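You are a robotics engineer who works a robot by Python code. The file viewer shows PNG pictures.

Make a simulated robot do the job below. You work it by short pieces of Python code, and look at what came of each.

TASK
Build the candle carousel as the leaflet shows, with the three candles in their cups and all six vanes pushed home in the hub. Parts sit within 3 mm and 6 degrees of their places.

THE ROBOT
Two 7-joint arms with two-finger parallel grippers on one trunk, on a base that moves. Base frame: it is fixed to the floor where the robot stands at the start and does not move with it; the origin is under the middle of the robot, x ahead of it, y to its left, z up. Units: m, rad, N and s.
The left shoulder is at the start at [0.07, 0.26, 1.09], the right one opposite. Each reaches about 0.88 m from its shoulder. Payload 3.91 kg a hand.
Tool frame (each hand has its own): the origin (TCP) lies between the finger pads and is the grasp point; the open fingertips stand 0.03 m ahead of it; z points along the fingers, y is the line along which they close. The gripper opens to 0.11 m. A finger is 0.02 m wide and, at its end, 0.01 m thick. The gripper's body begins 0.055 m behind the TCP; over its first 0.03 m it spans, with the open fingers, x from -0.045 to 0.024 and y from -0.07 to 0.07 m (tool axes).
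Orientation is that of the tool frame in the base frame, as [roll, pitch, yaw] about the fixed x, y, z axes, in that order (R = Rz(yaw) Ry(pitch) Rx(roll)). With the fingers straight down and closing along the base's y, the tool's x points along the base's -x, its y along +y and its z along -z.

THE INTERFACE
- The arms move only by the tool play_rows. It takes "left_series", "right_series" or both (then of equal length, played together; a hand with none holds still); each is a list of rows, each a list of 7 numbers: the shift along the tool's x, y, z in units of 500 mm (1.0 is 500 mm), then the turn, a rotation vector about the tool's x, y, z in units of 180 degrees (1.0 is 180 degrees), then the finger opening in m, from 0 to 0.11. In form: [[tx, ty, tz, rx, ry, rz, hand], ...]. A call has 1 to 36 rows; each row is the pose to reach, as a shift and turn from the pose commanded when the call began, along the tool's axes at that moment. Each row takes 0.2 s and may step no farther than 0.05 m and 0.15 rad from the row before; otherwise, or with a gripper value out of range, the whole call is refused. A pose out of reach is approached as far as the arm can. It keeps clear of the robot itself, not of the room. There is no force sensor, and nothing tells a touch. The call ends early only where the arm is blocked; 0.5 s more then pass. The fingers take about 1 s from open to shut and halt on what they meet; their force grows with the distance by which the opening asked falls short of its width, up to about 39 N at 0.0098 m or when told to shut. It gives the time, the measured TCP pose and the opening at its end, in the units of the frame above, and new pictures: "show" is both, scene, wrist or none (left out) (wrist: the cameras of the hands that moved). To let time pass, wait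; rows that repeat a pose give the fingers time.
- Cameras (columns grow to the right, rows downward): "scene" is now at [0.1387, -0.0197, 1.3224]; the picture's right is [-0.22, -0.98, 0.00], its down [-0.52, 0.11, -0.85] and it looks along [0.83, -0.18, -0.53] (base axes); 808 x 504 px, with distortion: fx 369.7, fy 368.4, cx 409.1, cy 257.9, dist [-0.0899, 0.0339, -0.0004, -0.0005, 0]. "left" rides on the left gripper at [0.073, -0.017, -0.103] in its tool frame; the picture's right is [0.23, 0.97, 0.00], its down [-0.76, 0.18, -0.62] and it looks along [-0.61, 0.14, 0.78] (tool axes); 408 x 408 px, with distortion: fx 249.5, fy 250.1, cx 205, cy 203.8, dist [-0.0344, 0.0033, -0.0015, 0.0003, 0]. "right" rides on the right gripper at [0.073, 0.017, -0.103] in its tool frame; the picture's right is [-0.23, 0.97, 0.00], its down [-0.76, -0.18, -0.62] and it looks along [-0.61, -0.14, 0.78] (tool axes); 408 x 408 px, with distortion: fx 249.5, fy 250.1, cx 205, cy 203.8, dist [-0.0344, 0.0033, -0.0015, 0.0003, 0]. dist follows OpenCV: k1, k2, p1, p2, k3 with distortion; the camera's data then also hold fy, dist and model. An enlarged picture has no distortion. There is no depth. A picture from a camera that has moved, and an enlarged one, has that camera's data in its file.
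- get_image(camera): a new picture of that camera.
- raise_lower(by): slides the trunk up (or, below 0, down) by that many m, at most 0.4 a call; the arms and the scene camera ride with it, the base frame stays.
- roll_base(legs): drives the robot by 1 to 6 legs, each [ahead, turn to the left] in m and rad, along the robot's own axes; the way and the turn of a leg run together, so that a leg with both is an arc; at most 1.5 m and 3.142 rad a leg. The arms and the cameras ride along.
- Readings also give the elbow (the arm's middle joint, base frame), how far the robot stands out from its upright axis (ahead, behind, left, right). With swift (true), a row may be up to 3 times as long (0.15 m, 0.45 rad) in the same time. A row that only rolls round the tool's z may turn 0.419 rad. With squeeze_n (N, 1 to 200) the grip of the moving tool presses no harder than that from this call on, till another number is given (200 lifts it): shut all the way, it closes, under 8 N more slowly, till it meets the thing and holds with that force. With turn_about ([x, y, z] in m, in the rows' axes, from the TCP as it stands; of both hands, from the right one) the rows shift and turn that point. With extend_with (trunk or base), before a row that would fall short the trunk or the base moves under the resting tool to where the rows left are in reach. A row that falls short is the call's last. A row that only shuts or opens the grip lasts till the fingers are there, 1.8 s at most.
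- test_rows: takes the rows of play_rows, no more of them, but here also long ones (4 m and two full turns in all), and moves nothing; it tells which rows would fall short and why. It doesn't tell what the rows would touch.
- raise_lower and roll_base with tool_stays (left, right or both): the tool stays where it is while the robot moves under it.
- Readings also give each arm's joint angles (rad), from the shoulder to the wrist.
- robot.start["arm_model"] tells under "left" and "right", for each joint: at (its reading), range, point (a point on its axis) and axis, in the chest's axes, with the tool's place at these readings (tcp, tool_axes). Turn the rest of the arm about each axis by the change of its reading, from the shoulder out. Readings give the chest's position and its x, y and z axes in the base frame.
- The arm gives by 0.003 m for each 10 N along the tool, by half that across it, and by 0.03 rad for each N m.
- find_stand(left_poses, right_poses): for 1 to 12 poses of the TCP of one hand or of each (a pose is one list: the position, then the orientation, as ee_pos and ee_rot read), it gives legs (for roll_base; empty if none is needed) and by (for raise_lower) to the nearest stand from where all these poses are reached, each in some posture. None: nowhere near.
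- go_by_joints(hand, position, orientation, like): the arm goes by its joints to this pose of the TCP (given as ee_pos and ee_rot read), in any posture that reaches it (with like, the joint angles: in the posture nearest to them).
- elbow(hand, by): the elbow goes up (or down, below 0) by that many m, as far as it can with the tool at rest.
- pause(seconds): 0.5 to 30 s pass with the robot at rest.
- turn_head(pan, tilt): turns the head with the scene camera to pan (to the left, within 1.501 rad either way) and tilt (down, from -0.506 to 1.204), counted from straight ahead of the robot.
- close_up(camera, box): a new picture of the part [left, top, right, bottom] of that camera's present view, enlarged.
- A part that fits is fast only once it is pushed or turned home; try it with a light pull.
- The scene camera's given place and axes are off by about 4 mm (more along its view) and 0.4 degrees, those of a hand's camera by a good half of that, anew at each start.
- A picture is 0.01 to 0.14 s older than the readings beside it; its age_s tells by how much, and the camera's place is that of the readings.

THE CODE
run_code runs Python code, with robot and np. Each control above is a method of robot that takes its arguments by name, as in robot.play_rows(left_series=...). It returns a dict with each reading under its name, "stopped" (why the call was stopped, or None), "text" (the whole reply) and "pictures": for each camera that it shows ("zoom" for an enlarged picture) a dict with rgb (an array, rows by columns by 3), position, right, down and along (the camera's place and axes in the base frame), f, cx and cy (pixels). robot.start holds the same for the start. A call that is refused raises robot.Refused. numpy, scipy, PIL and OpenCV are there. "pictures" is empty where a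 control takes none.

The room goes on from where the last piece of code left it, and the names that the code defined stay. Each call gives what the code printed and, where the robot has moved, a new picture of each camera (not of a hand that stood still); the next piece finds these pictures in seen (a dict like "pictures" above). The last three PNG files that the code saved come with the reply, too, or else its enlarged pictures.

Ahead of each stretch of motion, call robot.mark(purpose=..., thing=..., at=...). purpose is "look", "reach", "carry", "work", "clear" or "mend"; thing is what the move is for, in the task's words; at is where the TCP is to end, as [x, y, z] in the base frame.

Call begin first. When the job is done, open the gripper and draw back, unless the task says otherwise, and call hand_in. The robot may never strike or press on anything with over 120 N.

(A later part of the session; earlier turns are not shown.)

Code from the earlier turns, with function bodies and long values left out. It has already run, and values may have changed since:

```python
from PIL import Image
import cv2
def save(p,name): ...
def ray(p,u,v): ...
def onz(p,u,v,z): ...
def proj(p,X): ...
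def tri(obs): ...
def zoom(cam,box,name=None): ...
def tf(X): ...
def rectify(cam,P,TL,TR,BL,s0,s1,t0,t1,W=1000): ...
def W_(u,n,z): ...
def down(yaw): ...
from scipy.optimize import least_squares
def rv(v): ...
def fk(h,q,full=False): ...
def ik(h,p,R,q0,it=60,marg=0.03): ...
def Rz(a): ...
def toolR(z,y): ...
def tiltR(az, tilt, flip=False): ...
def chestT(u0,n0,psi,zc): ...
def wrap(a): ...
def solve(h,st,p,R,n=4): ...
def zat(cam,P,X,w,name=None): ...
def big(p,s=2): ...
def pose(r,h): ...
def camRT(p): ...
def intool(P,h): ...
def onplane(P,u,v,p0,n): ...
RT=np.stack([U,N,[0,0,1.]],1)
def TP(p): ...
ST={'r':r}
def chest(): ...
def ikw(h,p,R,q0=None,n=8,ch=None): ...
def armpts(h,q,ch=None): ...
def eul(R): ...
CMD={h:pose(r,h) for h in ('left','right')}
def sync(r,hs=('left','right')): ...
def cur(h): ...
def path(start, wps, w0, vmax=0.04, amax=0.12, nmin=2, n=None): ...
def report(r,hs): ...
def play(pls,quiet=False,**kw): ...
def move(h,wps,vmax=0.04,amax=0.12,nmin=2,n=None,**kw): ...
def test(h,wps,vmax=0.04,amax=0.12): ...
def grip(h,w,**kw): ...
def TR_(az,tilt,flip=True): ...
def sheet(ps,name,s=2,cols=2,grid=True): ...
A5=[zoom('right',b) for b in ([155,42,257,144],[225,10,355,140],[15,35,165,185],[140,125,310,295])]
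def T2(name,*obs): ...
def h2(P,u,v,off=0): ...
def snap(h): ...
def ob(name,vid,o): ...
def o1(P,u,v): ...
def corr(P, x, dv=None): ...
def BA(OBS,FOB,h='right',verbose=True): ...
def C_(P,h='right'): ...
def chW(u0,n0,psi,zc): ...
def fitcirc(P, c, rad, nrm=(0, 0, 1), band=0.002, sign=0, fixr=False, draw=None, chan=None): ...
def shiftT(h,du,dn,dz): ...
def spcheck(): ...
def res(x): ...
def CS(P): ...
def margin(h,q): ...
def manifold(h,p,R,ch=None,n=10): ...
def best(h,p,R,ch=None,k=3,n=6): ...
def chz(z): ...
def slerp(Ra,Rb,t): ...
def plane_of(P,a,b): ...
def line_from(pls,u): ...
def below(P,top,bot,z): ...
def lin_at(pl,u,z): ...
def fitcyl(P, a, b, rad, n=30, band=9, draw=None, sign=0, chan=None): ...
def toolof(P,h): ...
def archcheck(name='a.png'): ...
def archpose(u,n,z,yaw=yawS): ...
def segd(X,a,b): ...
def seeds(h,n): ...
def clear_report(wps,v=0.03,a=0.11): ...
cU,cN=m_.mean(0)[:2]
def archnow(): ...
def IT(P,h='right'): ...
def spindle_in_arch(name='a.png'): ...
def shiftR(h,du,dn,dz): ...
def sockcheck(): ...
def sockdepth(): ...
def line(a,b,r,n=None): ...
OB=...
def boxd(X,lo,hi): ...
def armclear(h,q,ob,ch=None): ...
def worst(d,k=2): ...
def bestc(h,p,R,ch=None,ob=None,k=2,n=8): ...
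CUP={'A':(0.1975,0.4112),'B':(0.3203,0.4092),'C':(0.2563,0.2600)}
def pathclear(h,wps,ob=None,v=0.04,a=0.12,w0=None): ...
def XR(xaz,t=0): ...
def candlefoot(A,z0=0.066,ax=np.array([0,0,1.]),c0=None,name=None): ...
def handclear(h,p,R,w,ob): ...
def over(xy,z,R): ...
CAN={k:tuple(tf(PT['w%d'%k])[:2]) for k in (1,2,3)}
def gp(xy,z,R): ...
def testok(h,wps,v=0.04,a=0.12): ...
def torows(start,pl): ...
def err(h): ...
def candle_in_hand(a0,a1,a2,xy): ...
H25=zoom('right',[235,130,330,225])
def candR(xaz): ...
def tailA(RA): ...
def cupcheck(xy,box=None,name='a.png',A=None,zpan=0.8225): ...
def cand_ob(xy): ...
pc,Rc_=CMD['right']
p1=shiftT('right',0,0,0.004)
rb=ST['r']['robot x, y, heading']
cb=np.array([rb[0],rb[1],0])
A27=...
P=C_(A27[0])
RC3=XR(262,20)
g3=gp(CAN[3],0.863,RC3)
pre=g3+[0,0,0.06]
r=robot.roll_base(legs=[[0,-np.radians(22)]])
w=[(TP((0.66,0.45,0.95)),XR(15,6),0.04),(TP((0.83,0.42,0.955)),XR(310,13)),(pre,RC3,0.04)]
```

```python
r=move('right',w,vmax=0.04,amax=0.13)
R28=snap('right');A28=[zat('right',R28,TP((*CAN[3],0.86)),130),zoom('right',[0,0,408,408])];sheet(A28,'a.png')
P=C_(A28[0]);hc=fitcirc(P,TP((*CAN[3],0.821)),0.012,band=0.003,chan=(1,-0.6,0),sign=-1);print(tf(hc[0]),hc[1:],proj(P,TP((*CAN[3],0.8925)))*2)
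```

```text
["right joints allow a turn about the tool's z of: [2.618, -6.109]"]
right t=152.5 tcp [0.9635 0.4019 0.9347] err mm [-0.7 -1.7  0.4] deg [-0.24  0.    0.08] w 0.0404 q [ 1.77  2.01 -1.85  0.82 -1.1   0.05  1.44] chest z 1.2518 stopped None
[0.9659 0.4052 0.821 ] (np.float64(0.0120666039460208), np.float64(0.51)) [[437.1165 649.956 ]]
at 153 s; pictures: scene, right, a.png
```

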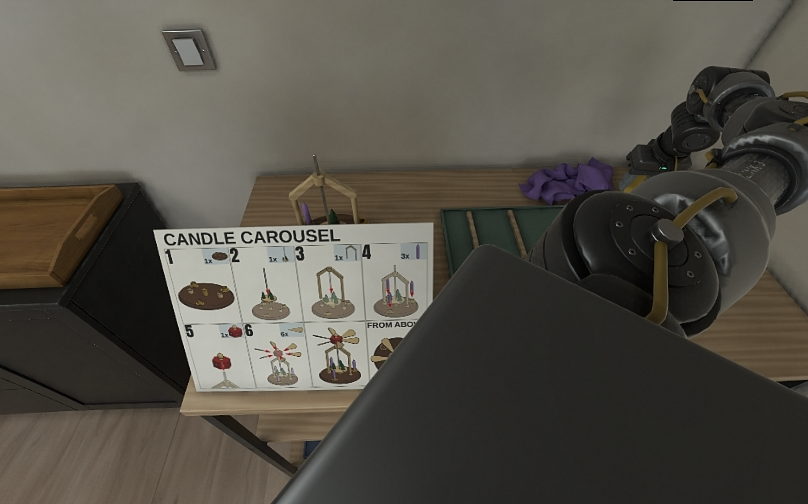

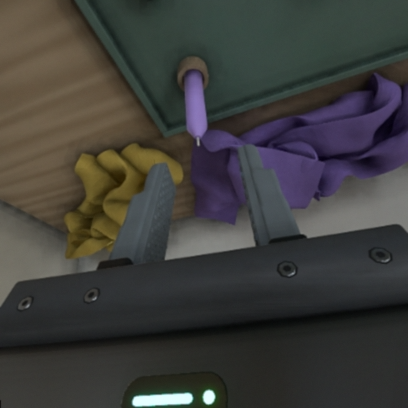

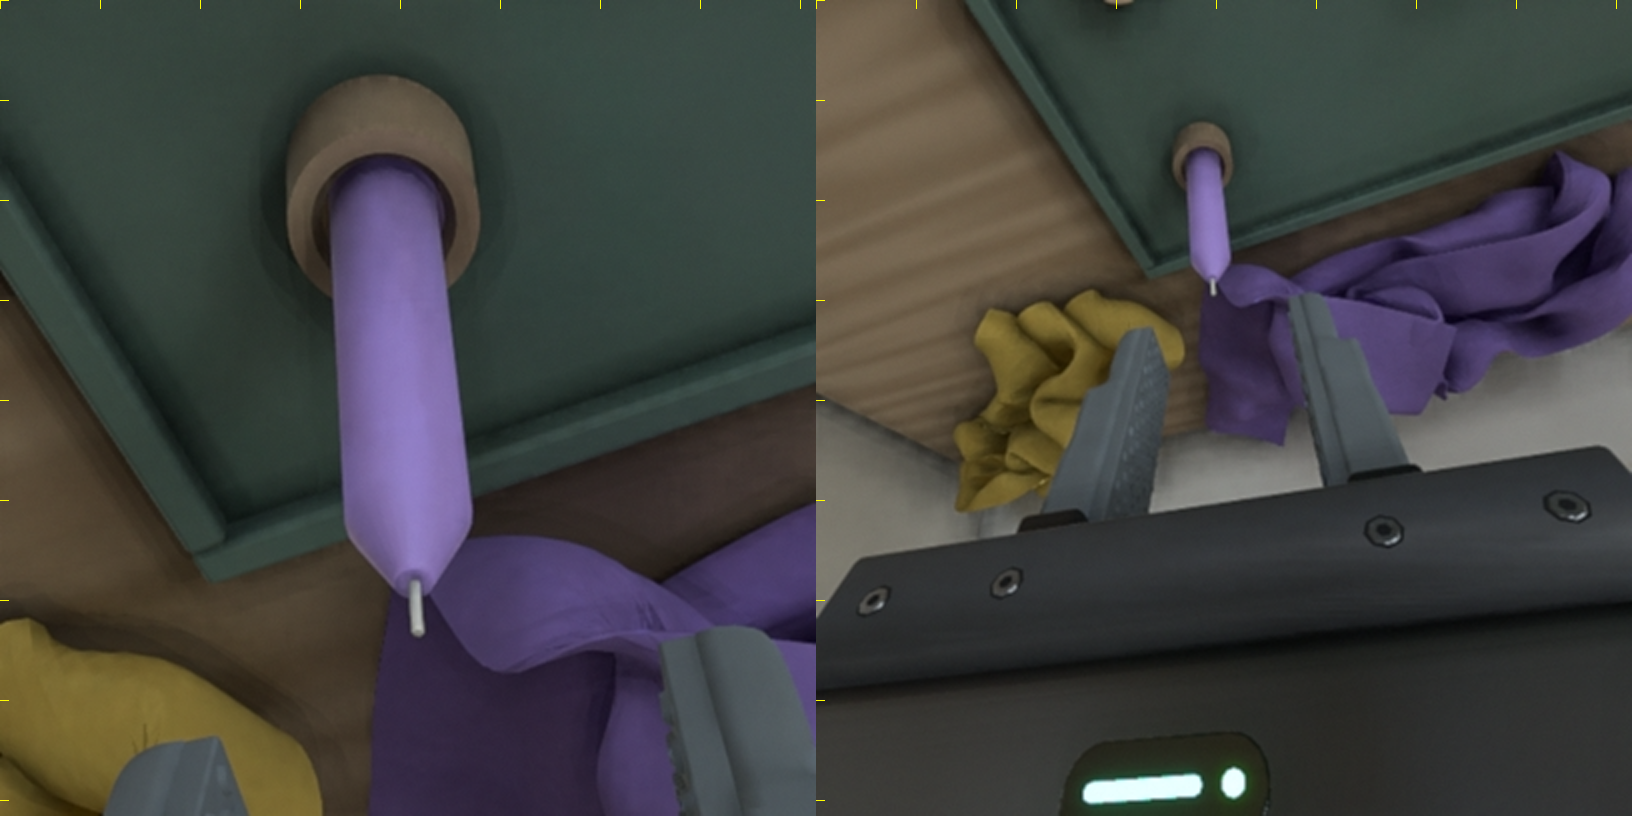

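```python
wk=tf(onz(*h2(P,418,632),0.8925));print(wk);xy=(wk[:2]+tf(hc[0])[:2])/2
g=gp(xy,0.863,RC3)-err('right')*0.7
r=move('right',[(g+[0,0,0.025],RC3,0.034),(g,RC3,0.028)],vmax=0.018)
BOXC=[145,65,270,190]
a0=zoom('right',BOXC)
r=play({'right':[(*CMD['right'],0.0)]*4})
a1=zoom('right',BOXC)
robot.mark(purpose='carry',thing='candle',at=list(TP((*CUP['B'],0.885))))
r=move('right',[shiftR('right',0,0,0.042)],vmax=0.012)
a2=zoom('right',BOXC);sheet([a0,a1,a2],'a.png',cols=3,s=1.3)
foot,axc=candle_in_hand(a0,a1,a2,xy)
```

```text
[0.9656 0.4045 0.8925]
["right joints allow a turn about the tool's z of: [2.967, -5.934]"]
right t=154.0 tcp [0.9648 0.4018 0.8744] err mm [-0.8 -0.1  0.4] deg [ 0.04 -0.09 -0.  ] w 0.0277 q [ 1.99  1.99 -2.15  0.71 -0.97  0.11  1.4 ] chest z 1.2518 stopped None
["right joints allow a turn about the tool's z of: [2.967, -5.934]"]
right t=155.4 tcp [0.9649 0.4013 0.8741] err mm [-0.7 -0.6  0.1] deg [ 0.05 -0.04 -0.1 ] w 0.0123 q [ 1.98  1.99 -2.15  0.72 -0.97  0.1   1.4 ] chest z 1.2518 stopped None
["right joints allow a turn about the tool's z of: [2.793, -5.934]"]
right t=157.0 tcp [0.9653 0.3997 0.917 ] err mm [-0.3 -2.2  1. ] deg [ 0.05 -0.04 -0.1 ] w 0.0123 q [ 1.83  2.   -1.94  0.79 -1.05  0.07  1.42] chest z 1.2518 stopped None
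holder in tool [ 0.013  -0.0004  0.0518] 0.012089744316691667 0.46 axis [0.3407 0.0003 0.9402]
foot [ 0.0175 -0.      0.0593] 0.56 expected [ 0.0159 -0.0004  0.0598]
at 157 s; pictures: scene, right, a.png
```

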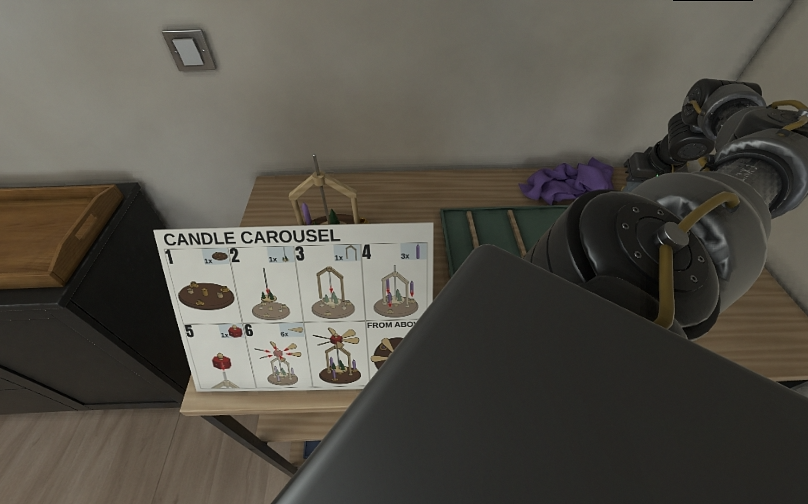

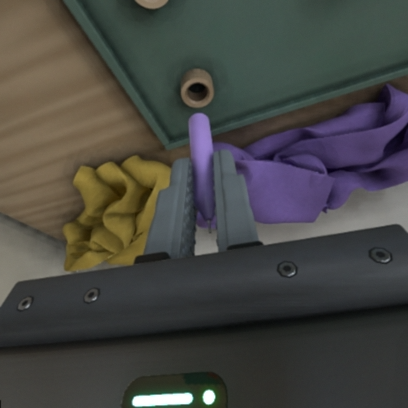

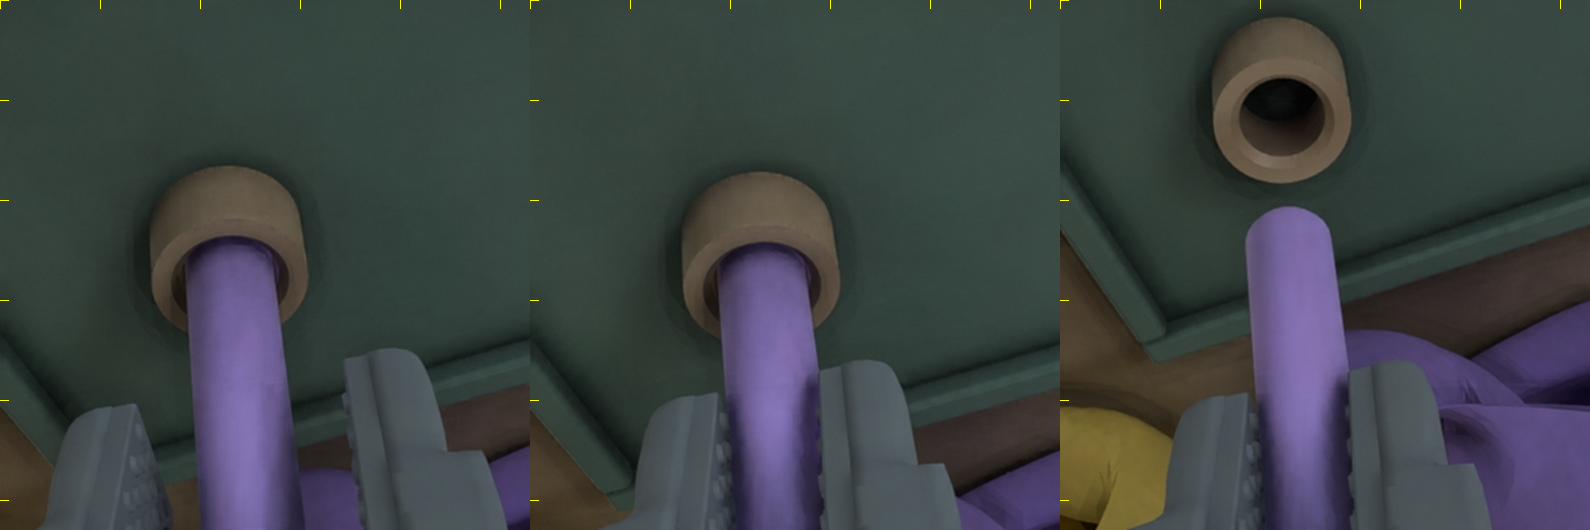

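```python
foot=np.array([0.0171,-0.0001,0.0606]);axc=np.array([0.3407,0,0.9402])
def candR(xaz,t=20):
    R=XR(xaz,t);v=R@axc;k=np.cross(v,[0,0,-1.]);return rv(k)@R
RB=candR(32)
w=[(over((0.88,0.40),0.885,candR(285)),candR(285)),(over((0.62,0.41),0.88,candR(350)),candR(350)),(over((0.40,0.415),0.86,RB),RB),(over(CUP['B'],0.85,RB),RB)]
pathclear('right',w+[(over(CUP['B'],0.82,RB),RB)])
if testok('right',w+[(over(CUP['B'],0.814,RB),RB)],v=0.03):
    r=move('right',w,vmax=0.035,amax=0.12)
    d,A29=cupcheck(CUP['B']);print(worst(armclear('right',np.array(r['right_joint angles']),OB),2))
```

```text
clear: [('arch/body', 23, 43), ('trees/fing', 31, 43), ('spindle/body', 63, 43), ('candA/fing', 92, 43), ('candC/fing', 131, 43)] of 46
["right joints allow a turn about the tool's z of: [2.618, -3.84]"]
right t=162.9 tcp [0.3222 0.4097 0.9141] err mm [-1.4 -1.1  1.3] deg [ 0.28  0.13 -0.19] w 0.0123 q [ 1.56  1.05 -1.88  1.18 -1.09  0.41  0.53] chest z 1.2454 stopped None
pan [0.3208 0.4098 0.8222] 0.01791 0.84 rim r 0.01062 0.69 foot shift [-0.  0.  0.] 0.56 rim-foot mm [  1.3   2.5 -15.5]
spindle/fore 120 leaflet/upper 122
at 163 s; pictures: scene, right, a.png
```

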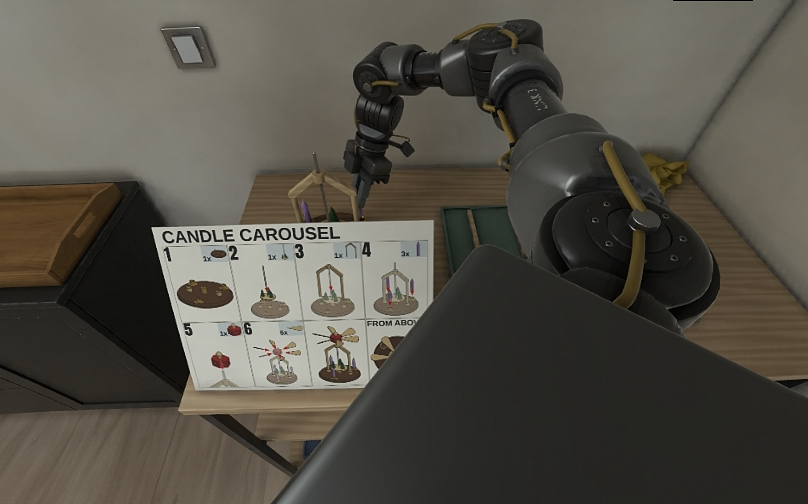

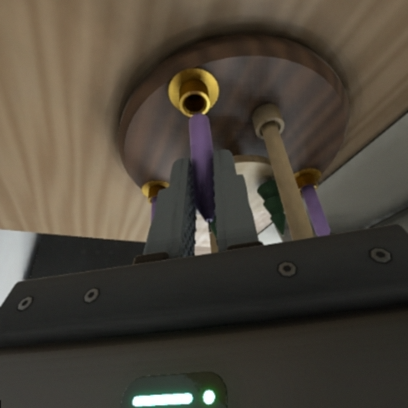

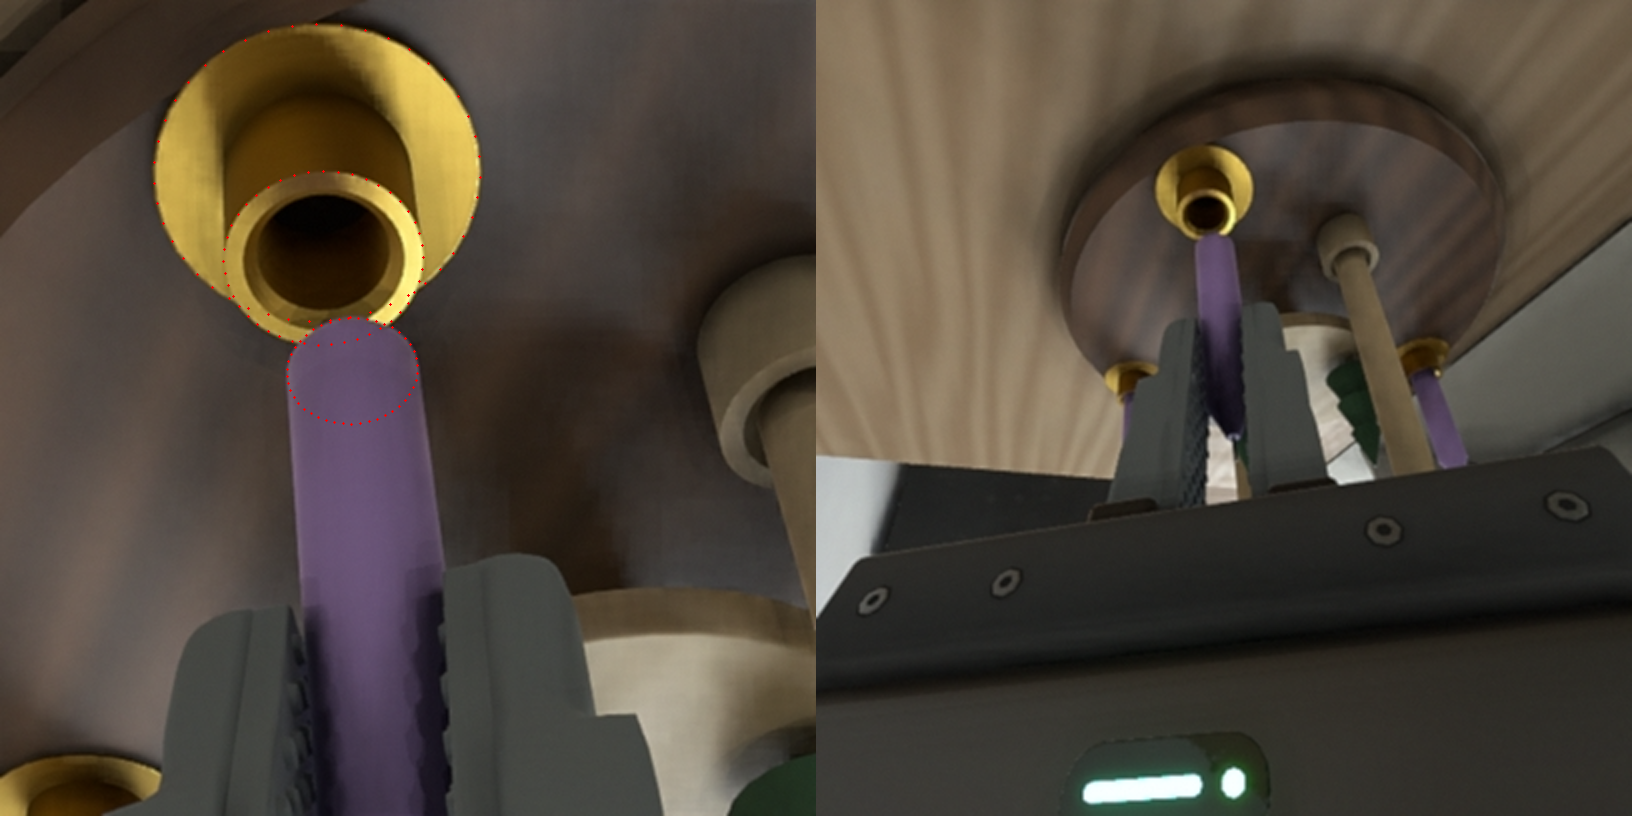

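```python
r=move('right',[shiftR('right',d[0],d[1],-0.011)],n=4)
d,A=cupcheck(CUP['B'])
if np.hypot(d[0],d[1])<0.0014:
    robot.mark(purpose='work',thing='candle',at=list(shiftT('right',0,0,d[2]-0.013)))
    r=move('right',[shiftR('right',d[0]*0.7,d[1]*0.7,d[2]+0.001),shiftR('right',d[0]*0.7,d[1]*0.7,d[2]-0.013-0.0035)],n=7)
    d,A=cupcheck(CUP['B'],name='b.png')
```

```text
["right joints allow a turn about the tool's z of: [2.618, -3.84]"]
right t=163.9 tcp [0.3248 0.4118 0.9023] err mm [-0.  -1.6  0.5] deg [ 0.29  0.   -0.17] w 0.0123 q [ 1.53  1.04 -1.88  1.15 -1.07  0.42  0.52] chest z 1.2454 stopped None
pan [0.3215 0.4099 0.8204] 0.0177 0.79 rim r 0.01064 0.56 foot shift [ 0.1  0.1 -0. ] 0.48 rim-foot mm [ 0.4 -0.3 -4.1]
["right joints allow a turn about the tool's z of: [2.793, -3.84]"]
right t=165.5 tcp [0.3252 0.4121 0.8866] err mm [ 0.1 -1.   5.4] deg [ 0.32 -0.05 -0.23] w 0.0123 q [ 1.49  1.02 -1.88  1.12 -1.04  0.42  0.51] chest z 1.2458 stopped None
pan [0.3207 0.41   0.8212] 0.01777 0.77 rim r 0.01063 0.53 foot shift [ 0.2 -0.1 -0.1] 0.31 rim-foot mm [-0.5 -0.6 12. ]
at 166 s; pictures: scene, right, a.png, b.png
```

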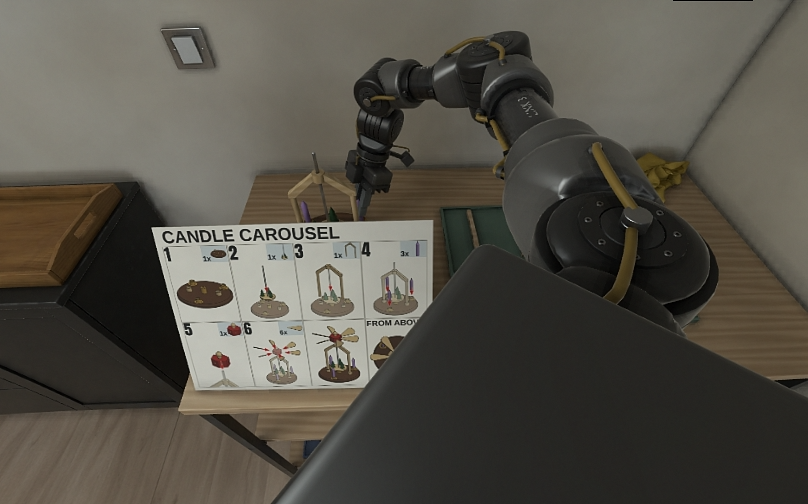

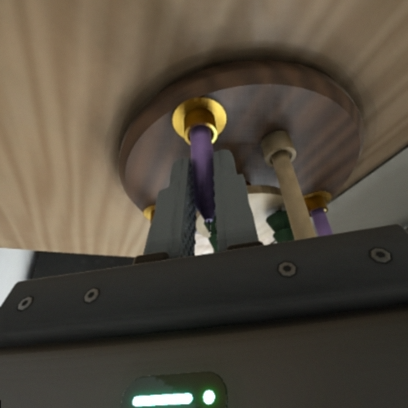

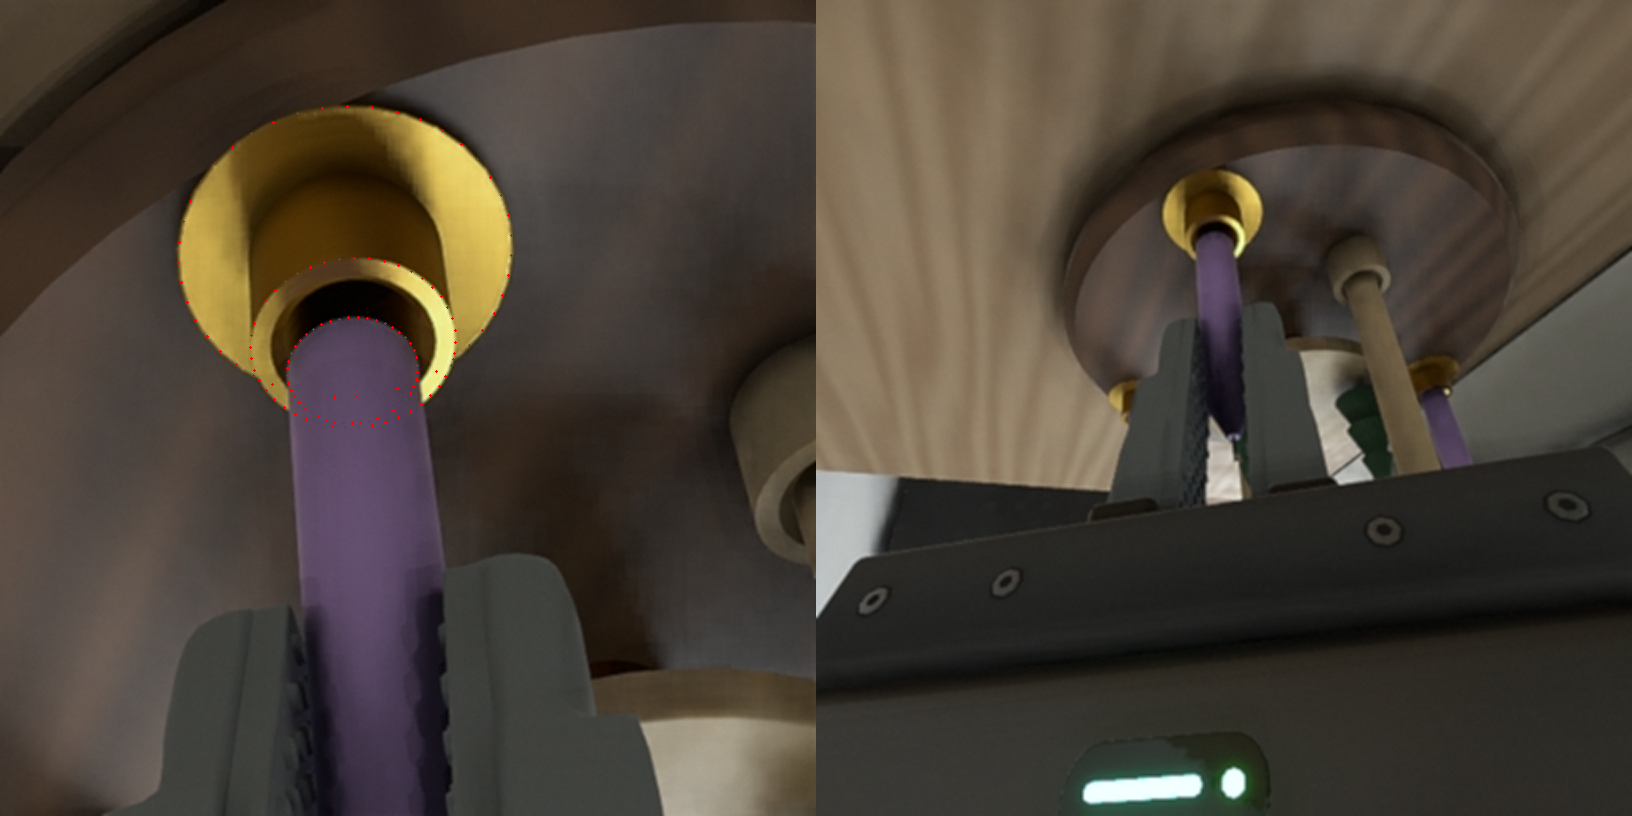

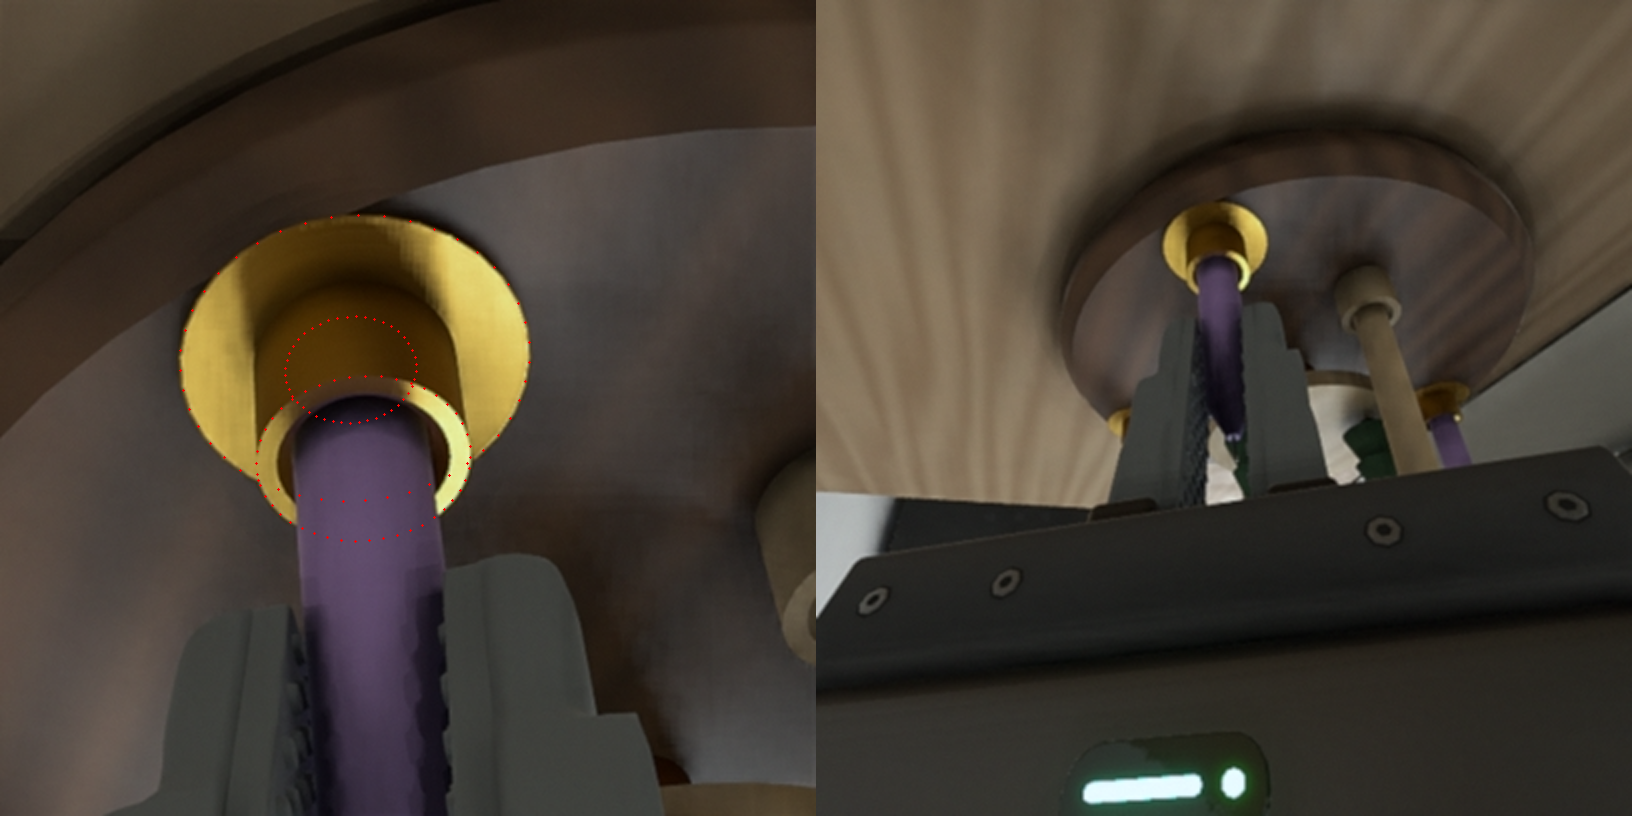

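```python
OB['candB']=cand_ob((0.3205,0.4095))
PH=C_(H25);P5=C_(A5[3])
def hexpt(x,k,top): a=x[3]+k*np.pi/3;return TP((x[0]+x[4]*np.cos(a),x[1]+x[4]*np.sin(a),x[2]-(0 if top else x[5])))
for q in [(272,370),(580,320),(698,481),(273,696),(135,568)]: print(tf(onz(*h2(PH,*q),0.84)))
print(tri([h2(PH,479,715),h2(P5,1504,271,816)]),tf(tri([h2(PH,479,715),h2(P5,1504,271,816)])[0]))
obsH=[(PH,(272,370),0,1),(PH,(580,320),-1,1),(PH,(698,481),-2,1),(PH,(273,696),2,1),(PH,(135,568),1,1),(PH,(218,194),0,0),(PH,(500,146),-1,0),(PH,(97,393),1,0),
(P5,(1489-816,172),0,1),(P5,(1563-816,203),-1,1),(P5,(1548-816,267),-2,1),(P5,(1478-816,298),3,1),(P5,(1419-816,268),2,1),(P5,(1489-816,138),0,0)]
def res(x): return np.concatenate([proj(P,hexpt(x,k,t))[0]-np.array(h2(P,*q)[1:]) for P,q,k,t in obsH])
s=least_squares(res,[0.945,0.175,0.84,1.6,0.028,0.03],x_scale=[1e-3]*3+[0.03,1e-3,1e-3]);HX=s.x;print(HX,np.degrees(HX[3]),np.round(s.fun,1))
a=HX[3]-np.pi/6;nf=RT@[np.cos(a),np.sin(a),0];cf_=TP((HX[0],HX[1],HX[2]))+nf*HX[4]*np.cos(np.pi/6);tg=np.cross([0,0,1.],nf)
for q in [(349,269),(408,227),(431,239),(372,282)]:
    X=onplane(*h2(PH,*q),cf_,nf)-cf_;print(np.round([X@tg*1e3,X[2]*1e3],2))
for nm,q in [('tip',(479,715))]:
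    o,d=ray(*h2(PH,*q));c=TP((HX[0],HX[1],0));t=((c-o)[:2]@d[:2])/(d[:2]@d[:2]);print(nm,tf(o+t*d))
for nm,qa,qb in [('belly',(345,615),(554,635)),('neck',(350,528),(478,512))]:
    o,d=ray(*h2(PH,*((np.array(qa)+qb)/2)));t=((c-o)[:2]@d[:2])/(d[:2]@d[:2]);z=(o+t*d)[2];print(nm,z,np.linalg.norm(onz(*h2(PH,*qa),z)-onz(*h2(PH,*qb),z)))
```

```text
[0.9599 0.1957 0.84  ]
[0.9827 0.1749 0.84  ]
[0.9761 0.1448 0.84  ]
[0.9239 0.156  0.84  ]
[0.9304 0.1862 0.84  ]
(array([ 1.4003, -0.5588,  0.8636]), [0.0012, 0.0012]) [0.9509 0.1624 0.8636]
[0.9508 0.1607 0.8352 1.3593 0.0317 0.0304] 77.88335083837514 [-0.2  0.2 -0.5 -0.3  0.2 -0.6  0.3 -0.5 -0.  -0.2  0.   0.8 -0.5  0.2 -0.3 -0.3  6.8 -0.  -0.2  1.1 -0.6  1.3 -0.9  1.4 -0.4  1.7 -2.  -0.7]
[  4.65 -13.92]
[ -2.99 -19.21]
[ -4.83 -16.55]
[  2.8  -11.18]
tip [0.9509 0.1607 0.8635]
belly 0.8508148296621011 0.024601407143961196
neck 0.8346551035318828 0.014478269471212668
at 166 s; pictures: none, as the robot has not moved
```

```python
pc,Rc_=CMD['right'];p1=shiftT('right',0,0,0.0048)
RH0=XR(257.9,30);gH=TP((0.9508,0.1607,0.830))-0.014*RH0[:,2];preH=gH+[0,0,0.065]
w=[(p1+RT@[0.006,0.004,0.025],Rc_,0.034),(p1+RT@[0.035,0.018,0.055],Rc_),(TP((0.50,0.40,0.96)),XR(0,20),0.05),(TP((0.75,0.29,0.95)),XR(300,25),0.07),(preH,RH0,0.078)]
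pathclear('right',w,w0=0.034)
if testok('right',w+[(gH,RH0)],v=0.035):
    robot.mark(purpose='clear',thing='candle',at=list(w[1][0]))
    r=play({'right':[(p1,Rc_,0.034)]*3+path((p1,Rc_),w[:2],0.034,0.025)})
    R30=snap('right');A30=[zat('right',R30,TP((*CUP['B'],0.86)),110),zoom('right',[0,0,408,408])];sheet(A30,'a.png')
```

```text
clear: [('candB/fing', 9, 1), ('arch/fing', 21, 0), ('trees/fing', 34, 0), ('spindle/body', 66, 0), ('candA/fing', 90, 0)] of 45
["right joints allow a turn about the tool's z of: [2.793, -3.665]"]
right t=167.5 tcp [0.3587 0.4304 0.9417] err mm [-1.5 -0.8  0.7] deg [-0.16  0.19 -0.18] w 0.0344 q [ 1.62  1.08 -1.9   1.09 -1.2   0.48  0.4 ] chest z 1.2462 stopped None
at 168 s; pictures: scene, right, a.png
```

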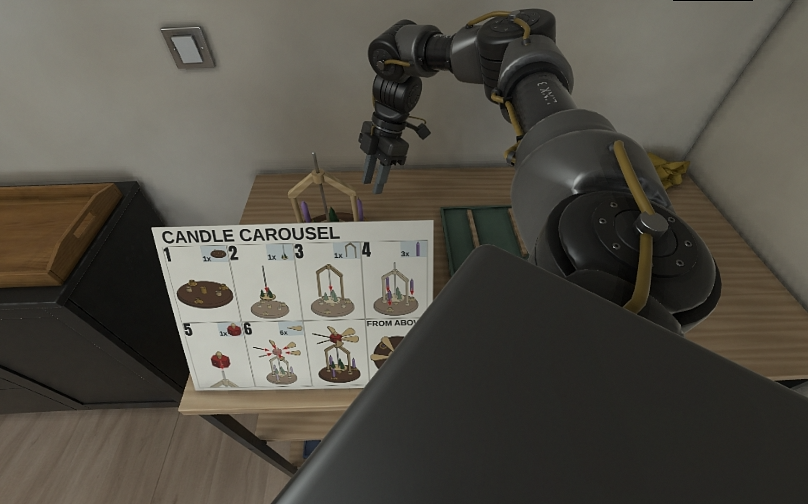

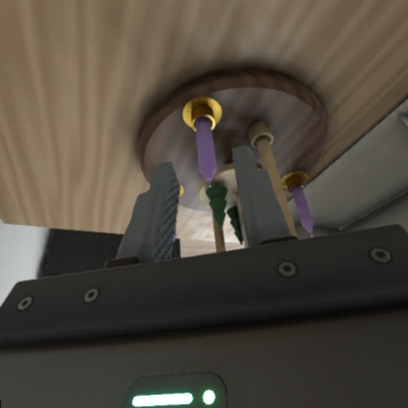

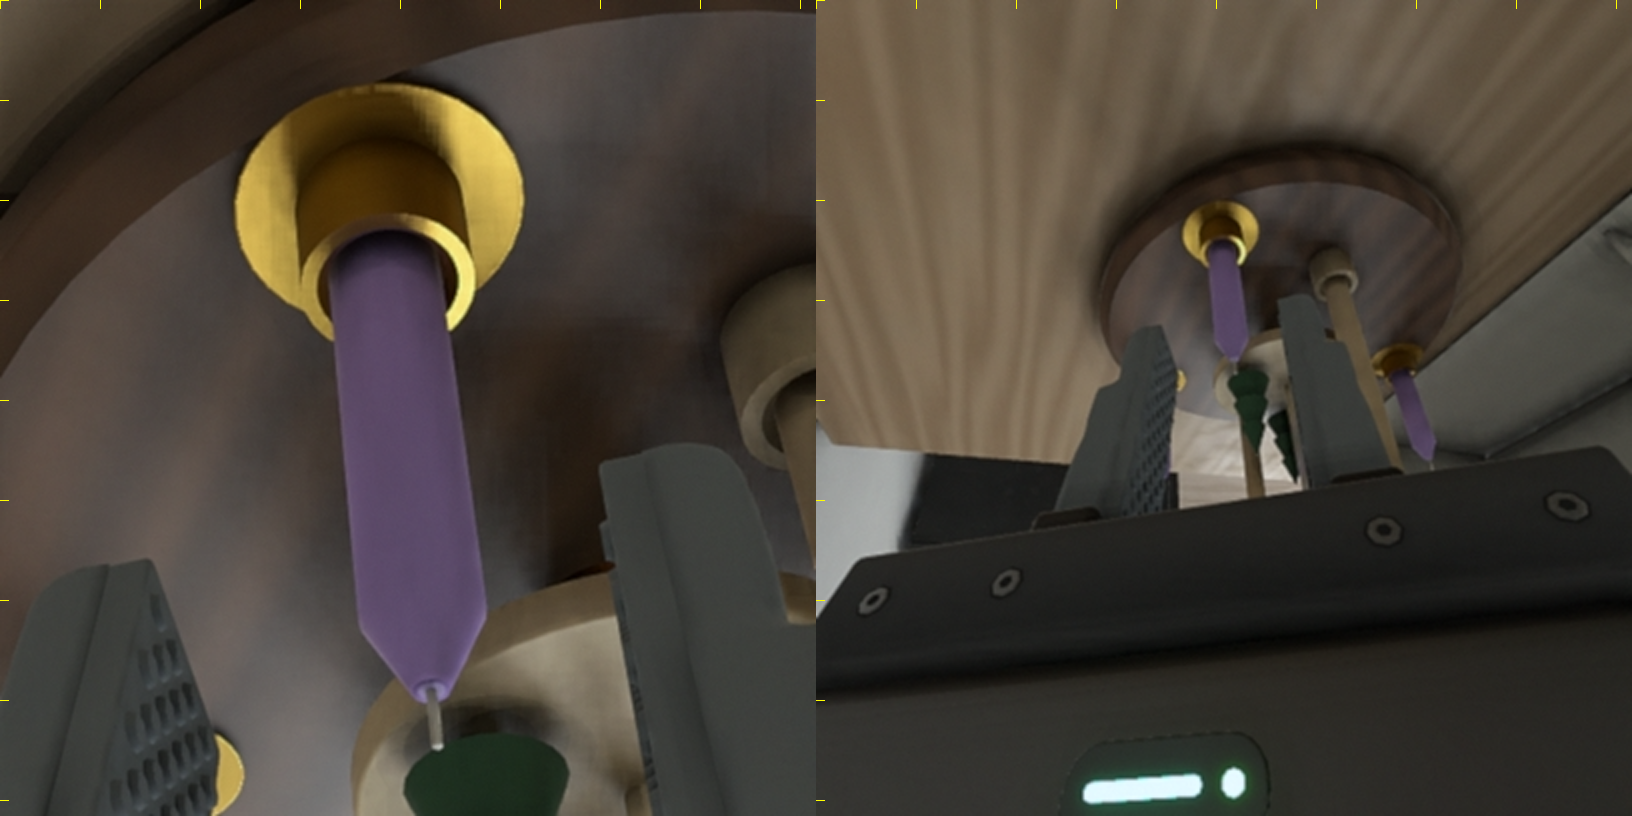

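```python
P=C_(A30[0]);print('wick',tf(onz(*h2(P,438,747),0.9025)),'rim',[(tf(x[0]),x[1:]) for x in [fitcirc(P,TP((0.3205,0.4095,0.835)),0.0105,band=0.002,sign=-1)]])
rb=ST['r']['robot x, y, heading'];q0_=tf(np.array([rb[0],rb[1],0]));print(q0_)
def vaneframe(phi,slant=35):
    a=np.radians(phi);s=np.radians(slant);nf=np.array([np.cos(a),np.sin(a),0]);tg=np.array([-np.sin(a),np.cos(a),0]);Z=np.array([0,0,1.])
    return RT@np.stack([nf,np.cos(s)*tg+np.sin(s)*Z,-np.sin(s)*tg+np.cos(s)*Z],1)   # x outward, y across, z top side
TV=40
RVT=tiltR(180,TV,False)   # tool axes in the vane's frame
def vpose(phi,rad=0.10,z=1.06,slant=35):
    F=vaneframe(phi,slant);R=F@RVT;return TP((cU,cN,z))+F[:,0]*rad-0.016*R[:,2],R
def vpick(u): F=vaneframe(-90,0);R=F@RVT;return TP((u,0.155,0.823))-0.016*R[:,2],R
RL=TR_(75,52,True);pL=TP((cU,cN,1.092))-0.018*RL[:,2]
RHp=XR(330,30);pHp=TP((cU,cN,1.07))-0.014*RHp[:,2]
def bm(h,p,R,ch):
    o=manifold(h,p,R,ch,6)
    if not o: return '---'
    sc=[min(margin(h,q),10*min(armclear(h,q,{'l':OB['leaflet']},ch).values())) for q in o];i=int(np.argmax(sc));return '%.2f %s'%(sc[i],np.round(o[i],1))
for psi,zc in ((22,1.32),(30,1.32)):
    ch=chW(q0_[0],q0_[1],psi,zc);print('psi',psi,zc)
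    for nm,h,(p,R) in [('hubP','right',(gH,RH0)),('hubD','right',(pHp,RHp)),('v6','right',vpick(0.571)),('v1','right',vpick(0.861)),('i-15','right',vpose(-15)),('i0','right',vpose(0,0.13)),('i45','right',vpose(45)),('i60','right',vpose(60)),('L','left',(pL,RL))]:
        print('  ',nm,bm(h,p,R,ch))
```

```text
wick [0.3178 0.4094 0.9025] rim [(array([0.3192, 0.4098, 0.835 ]), (np.float64(0.010637467253717123), np.float64(0.57)))]
[ 0.4176 -0.3471  0.    ]
psi 22 1.32
   hubP 0.79 [-0.3  1.6 -0.9  1.7  0.1 -0.4  2.1]
   hubD 0.61 [ 1.7  0.3 -2.   1.3 -0.8  0.   2. ]
   v6 0.45 [-0.2  0.4 -0.5  2.1  1.  -1.1  0.1]
   v1 0.65 [ 0.5  1.5 -1.9  1.9  0.6 -0.6  1.7]
   i-15 0.61 [ 1.2  0.7 -1.3  1.9 -0.8 -0.8  1.1]
   i0 0.74 [ 1.2  0.9 -1.2  1.8 -0.7 -0.4  0.7]
   i45 0.59 [ 1.5  0.4 -2.   0.6 -0.5  1.   0.2]
   i60 ---
   L 0.46 [ 1.4  0.1 -1.5  1.3 -0.7 -0.5 -1.3]
psi 30 1.32
   hubP 0.81 [ 0.2  1.6 -1.7  1.7  0.4 -0.4  2.2]
   hubD 0.60 [ 1.7  0.6 -1.9  1.5 -0.9 -0.1  2. ]
   v6 0.13 [ 0.9  0.9 -1.9  2.1 -1.3 -1.5 -2.9]
   v1 0.67 [-0.3  1.5 -1.3  1.8  0.8 -0.6  1.7]
   i-15 0.48 [ 1.   0.9 -1.1  2.  -0.9 -0.8  1.1]
   i0 0.61 [ 0.9  1.  -0.9  1.9 -0.8 -0.4  0.7]
   i45 0.76 [ 1.5  0.7 -1.8  0.9 -0.7  0.8  0.1]
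   i60 ---
   L 0.24 [ 1.4 -0.2 -1.5  1.  -0.7 -0.4 -1.5]
at 168 s; pictures: none, as the robot has not moved
```

```python
robot.mark(purpose='reach',thing='hub',at=list(gH))
r=robot.roll_base(legs=[[0,-np.radians(24.5)]])
r=robot.raise_lower(by=0.07);sync(r);report(r,['right']);print(r['robot x, y, heading'],np.degrees(r['robot x, y, heading'][2]-0.9397))
w=[(TP((0.82,0.29,0.98)),XR(320,22),0.06),(TP((0.92,0.18,0.935)),XR(272,28),0.075),(preH,RH0,0.078)]
print(testok('right',w+[(gH,RH0)],v=0.035))
```

```text
right t=171.3 tcp [0.6875 0.3858 1.0117] err mm [0. 0. 0.] deg [0. 0. 0.] w 0.0344 q [ 1.63  1.08 -1.9   1.09 -1.19  0.48  0.4 ] chest z 1.316 stopped None
[0.6756, -0.653, 1.399] 26.315951530358713
True
at 171 s; pictures: scene, right, left
```

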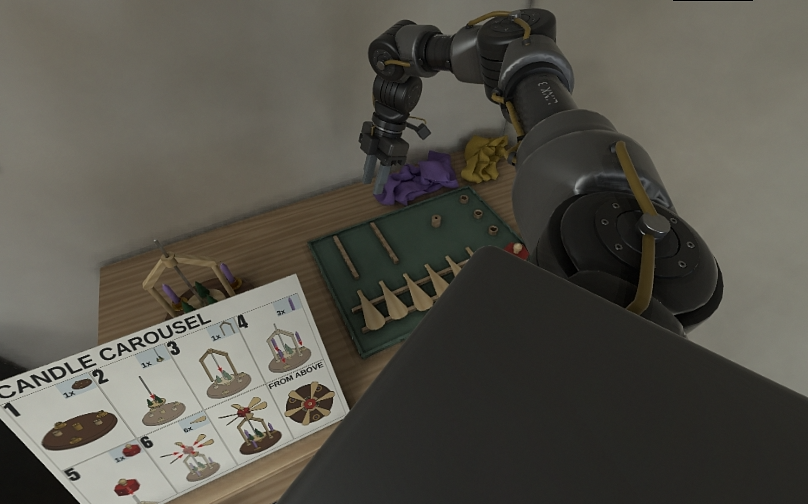

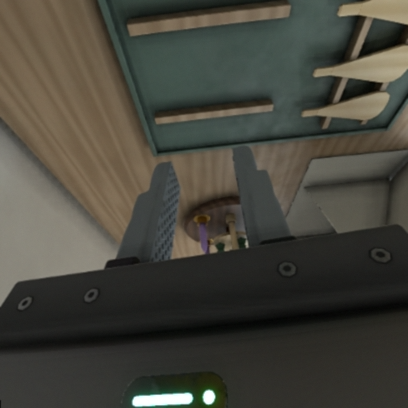

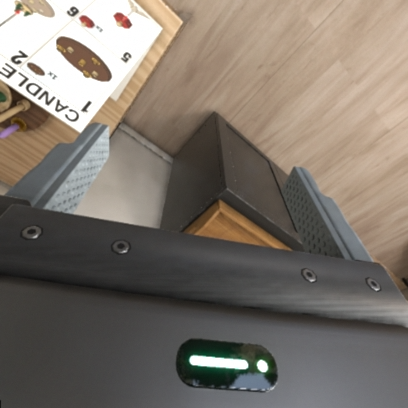

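```python
r=move('right',w,vmax=0.035)
R31=snap('right');A31=[zat('right',R31,TP((0.951,0.161,0.835)),150),zoom('right',[0,0,408,408])];sheet(A31,'a.png')
r=robot.turn_head(pan=-0.3,tilt=0.72);ST['r']=r
S31=r['pictures']['scene'];B31=zat('scene',S31,TP((0.257,0.35,0.97)),200,'b.png')
```

```text
["right joints allow a turn about the tool's z of: [1.571, -5.061]"]
right t=175.8 tcp [0.9491 0.1521 0.9069] err mm [-0.2 -1.8 -0.2] deg [ 0.25 -0.02 -0.26] w 0.0772 q [ 1.55  2.02 -2.33  1.9  -0.3  -0.42  1.87] chest z 1.3171 stopped None
at 177 s; pictures: scene, right, a.png, b.png
```

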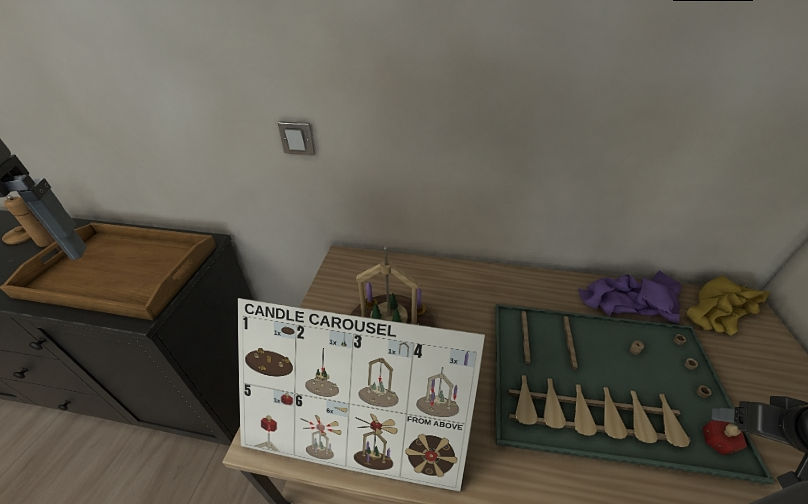

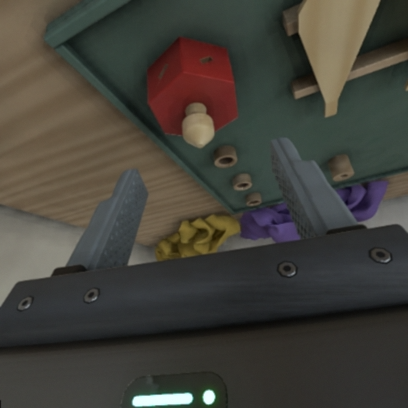

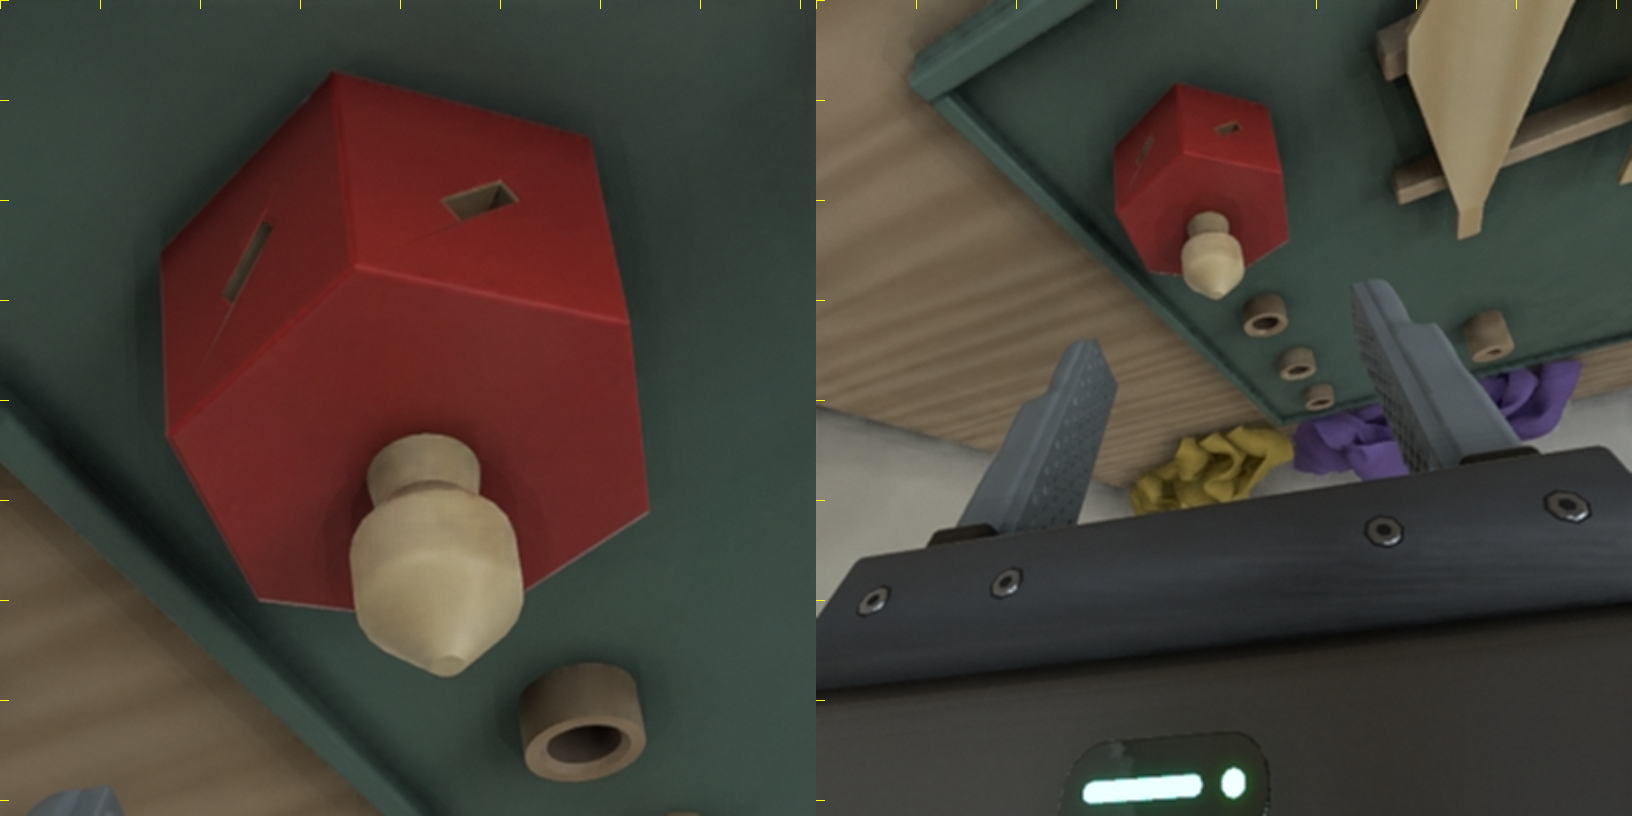

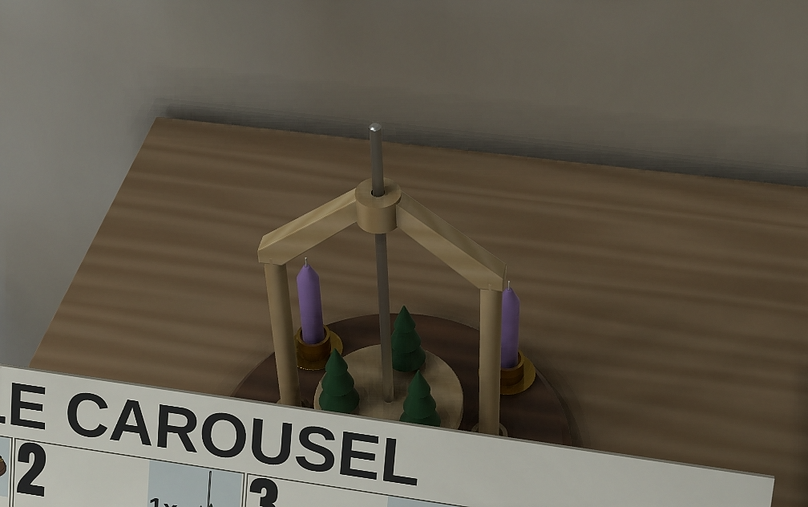

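```python
import inspect
Pr=snap('right'); Ps=snap('scene')
Zr=zat('right',C_(Pr),TP((0.9508,0.1607,0.835)),130)
im=big(Zr,2).copy()
Zc=C_(Zr)
for top in (True,False):
    pts=proj(Zc,np.array([hexpt(HX,k,top) for k in range(6)]))
    for p in pts: cv2.circle(im,(int(p[0]*2+.5),int(p[1]*2+.5)),4,(255,0,0) if top else (0,255,0),1)
Image.fromarray(im).save('a.png'); Image.fromarray(big(Pr,2)).save('b.png'); Image.fromarray(big(Ps,2)).save('c.png')
print(Zr['rgb'].shape, tf(cur('right')[0]), tf(CMD['right'][0]))
```

```text
(408, 408, 3) [0.9491 0.1519 0.907 ] [0.9493 0.1539 0.9071]
at 177 s; pictures: a.png, b.png, c.png
```

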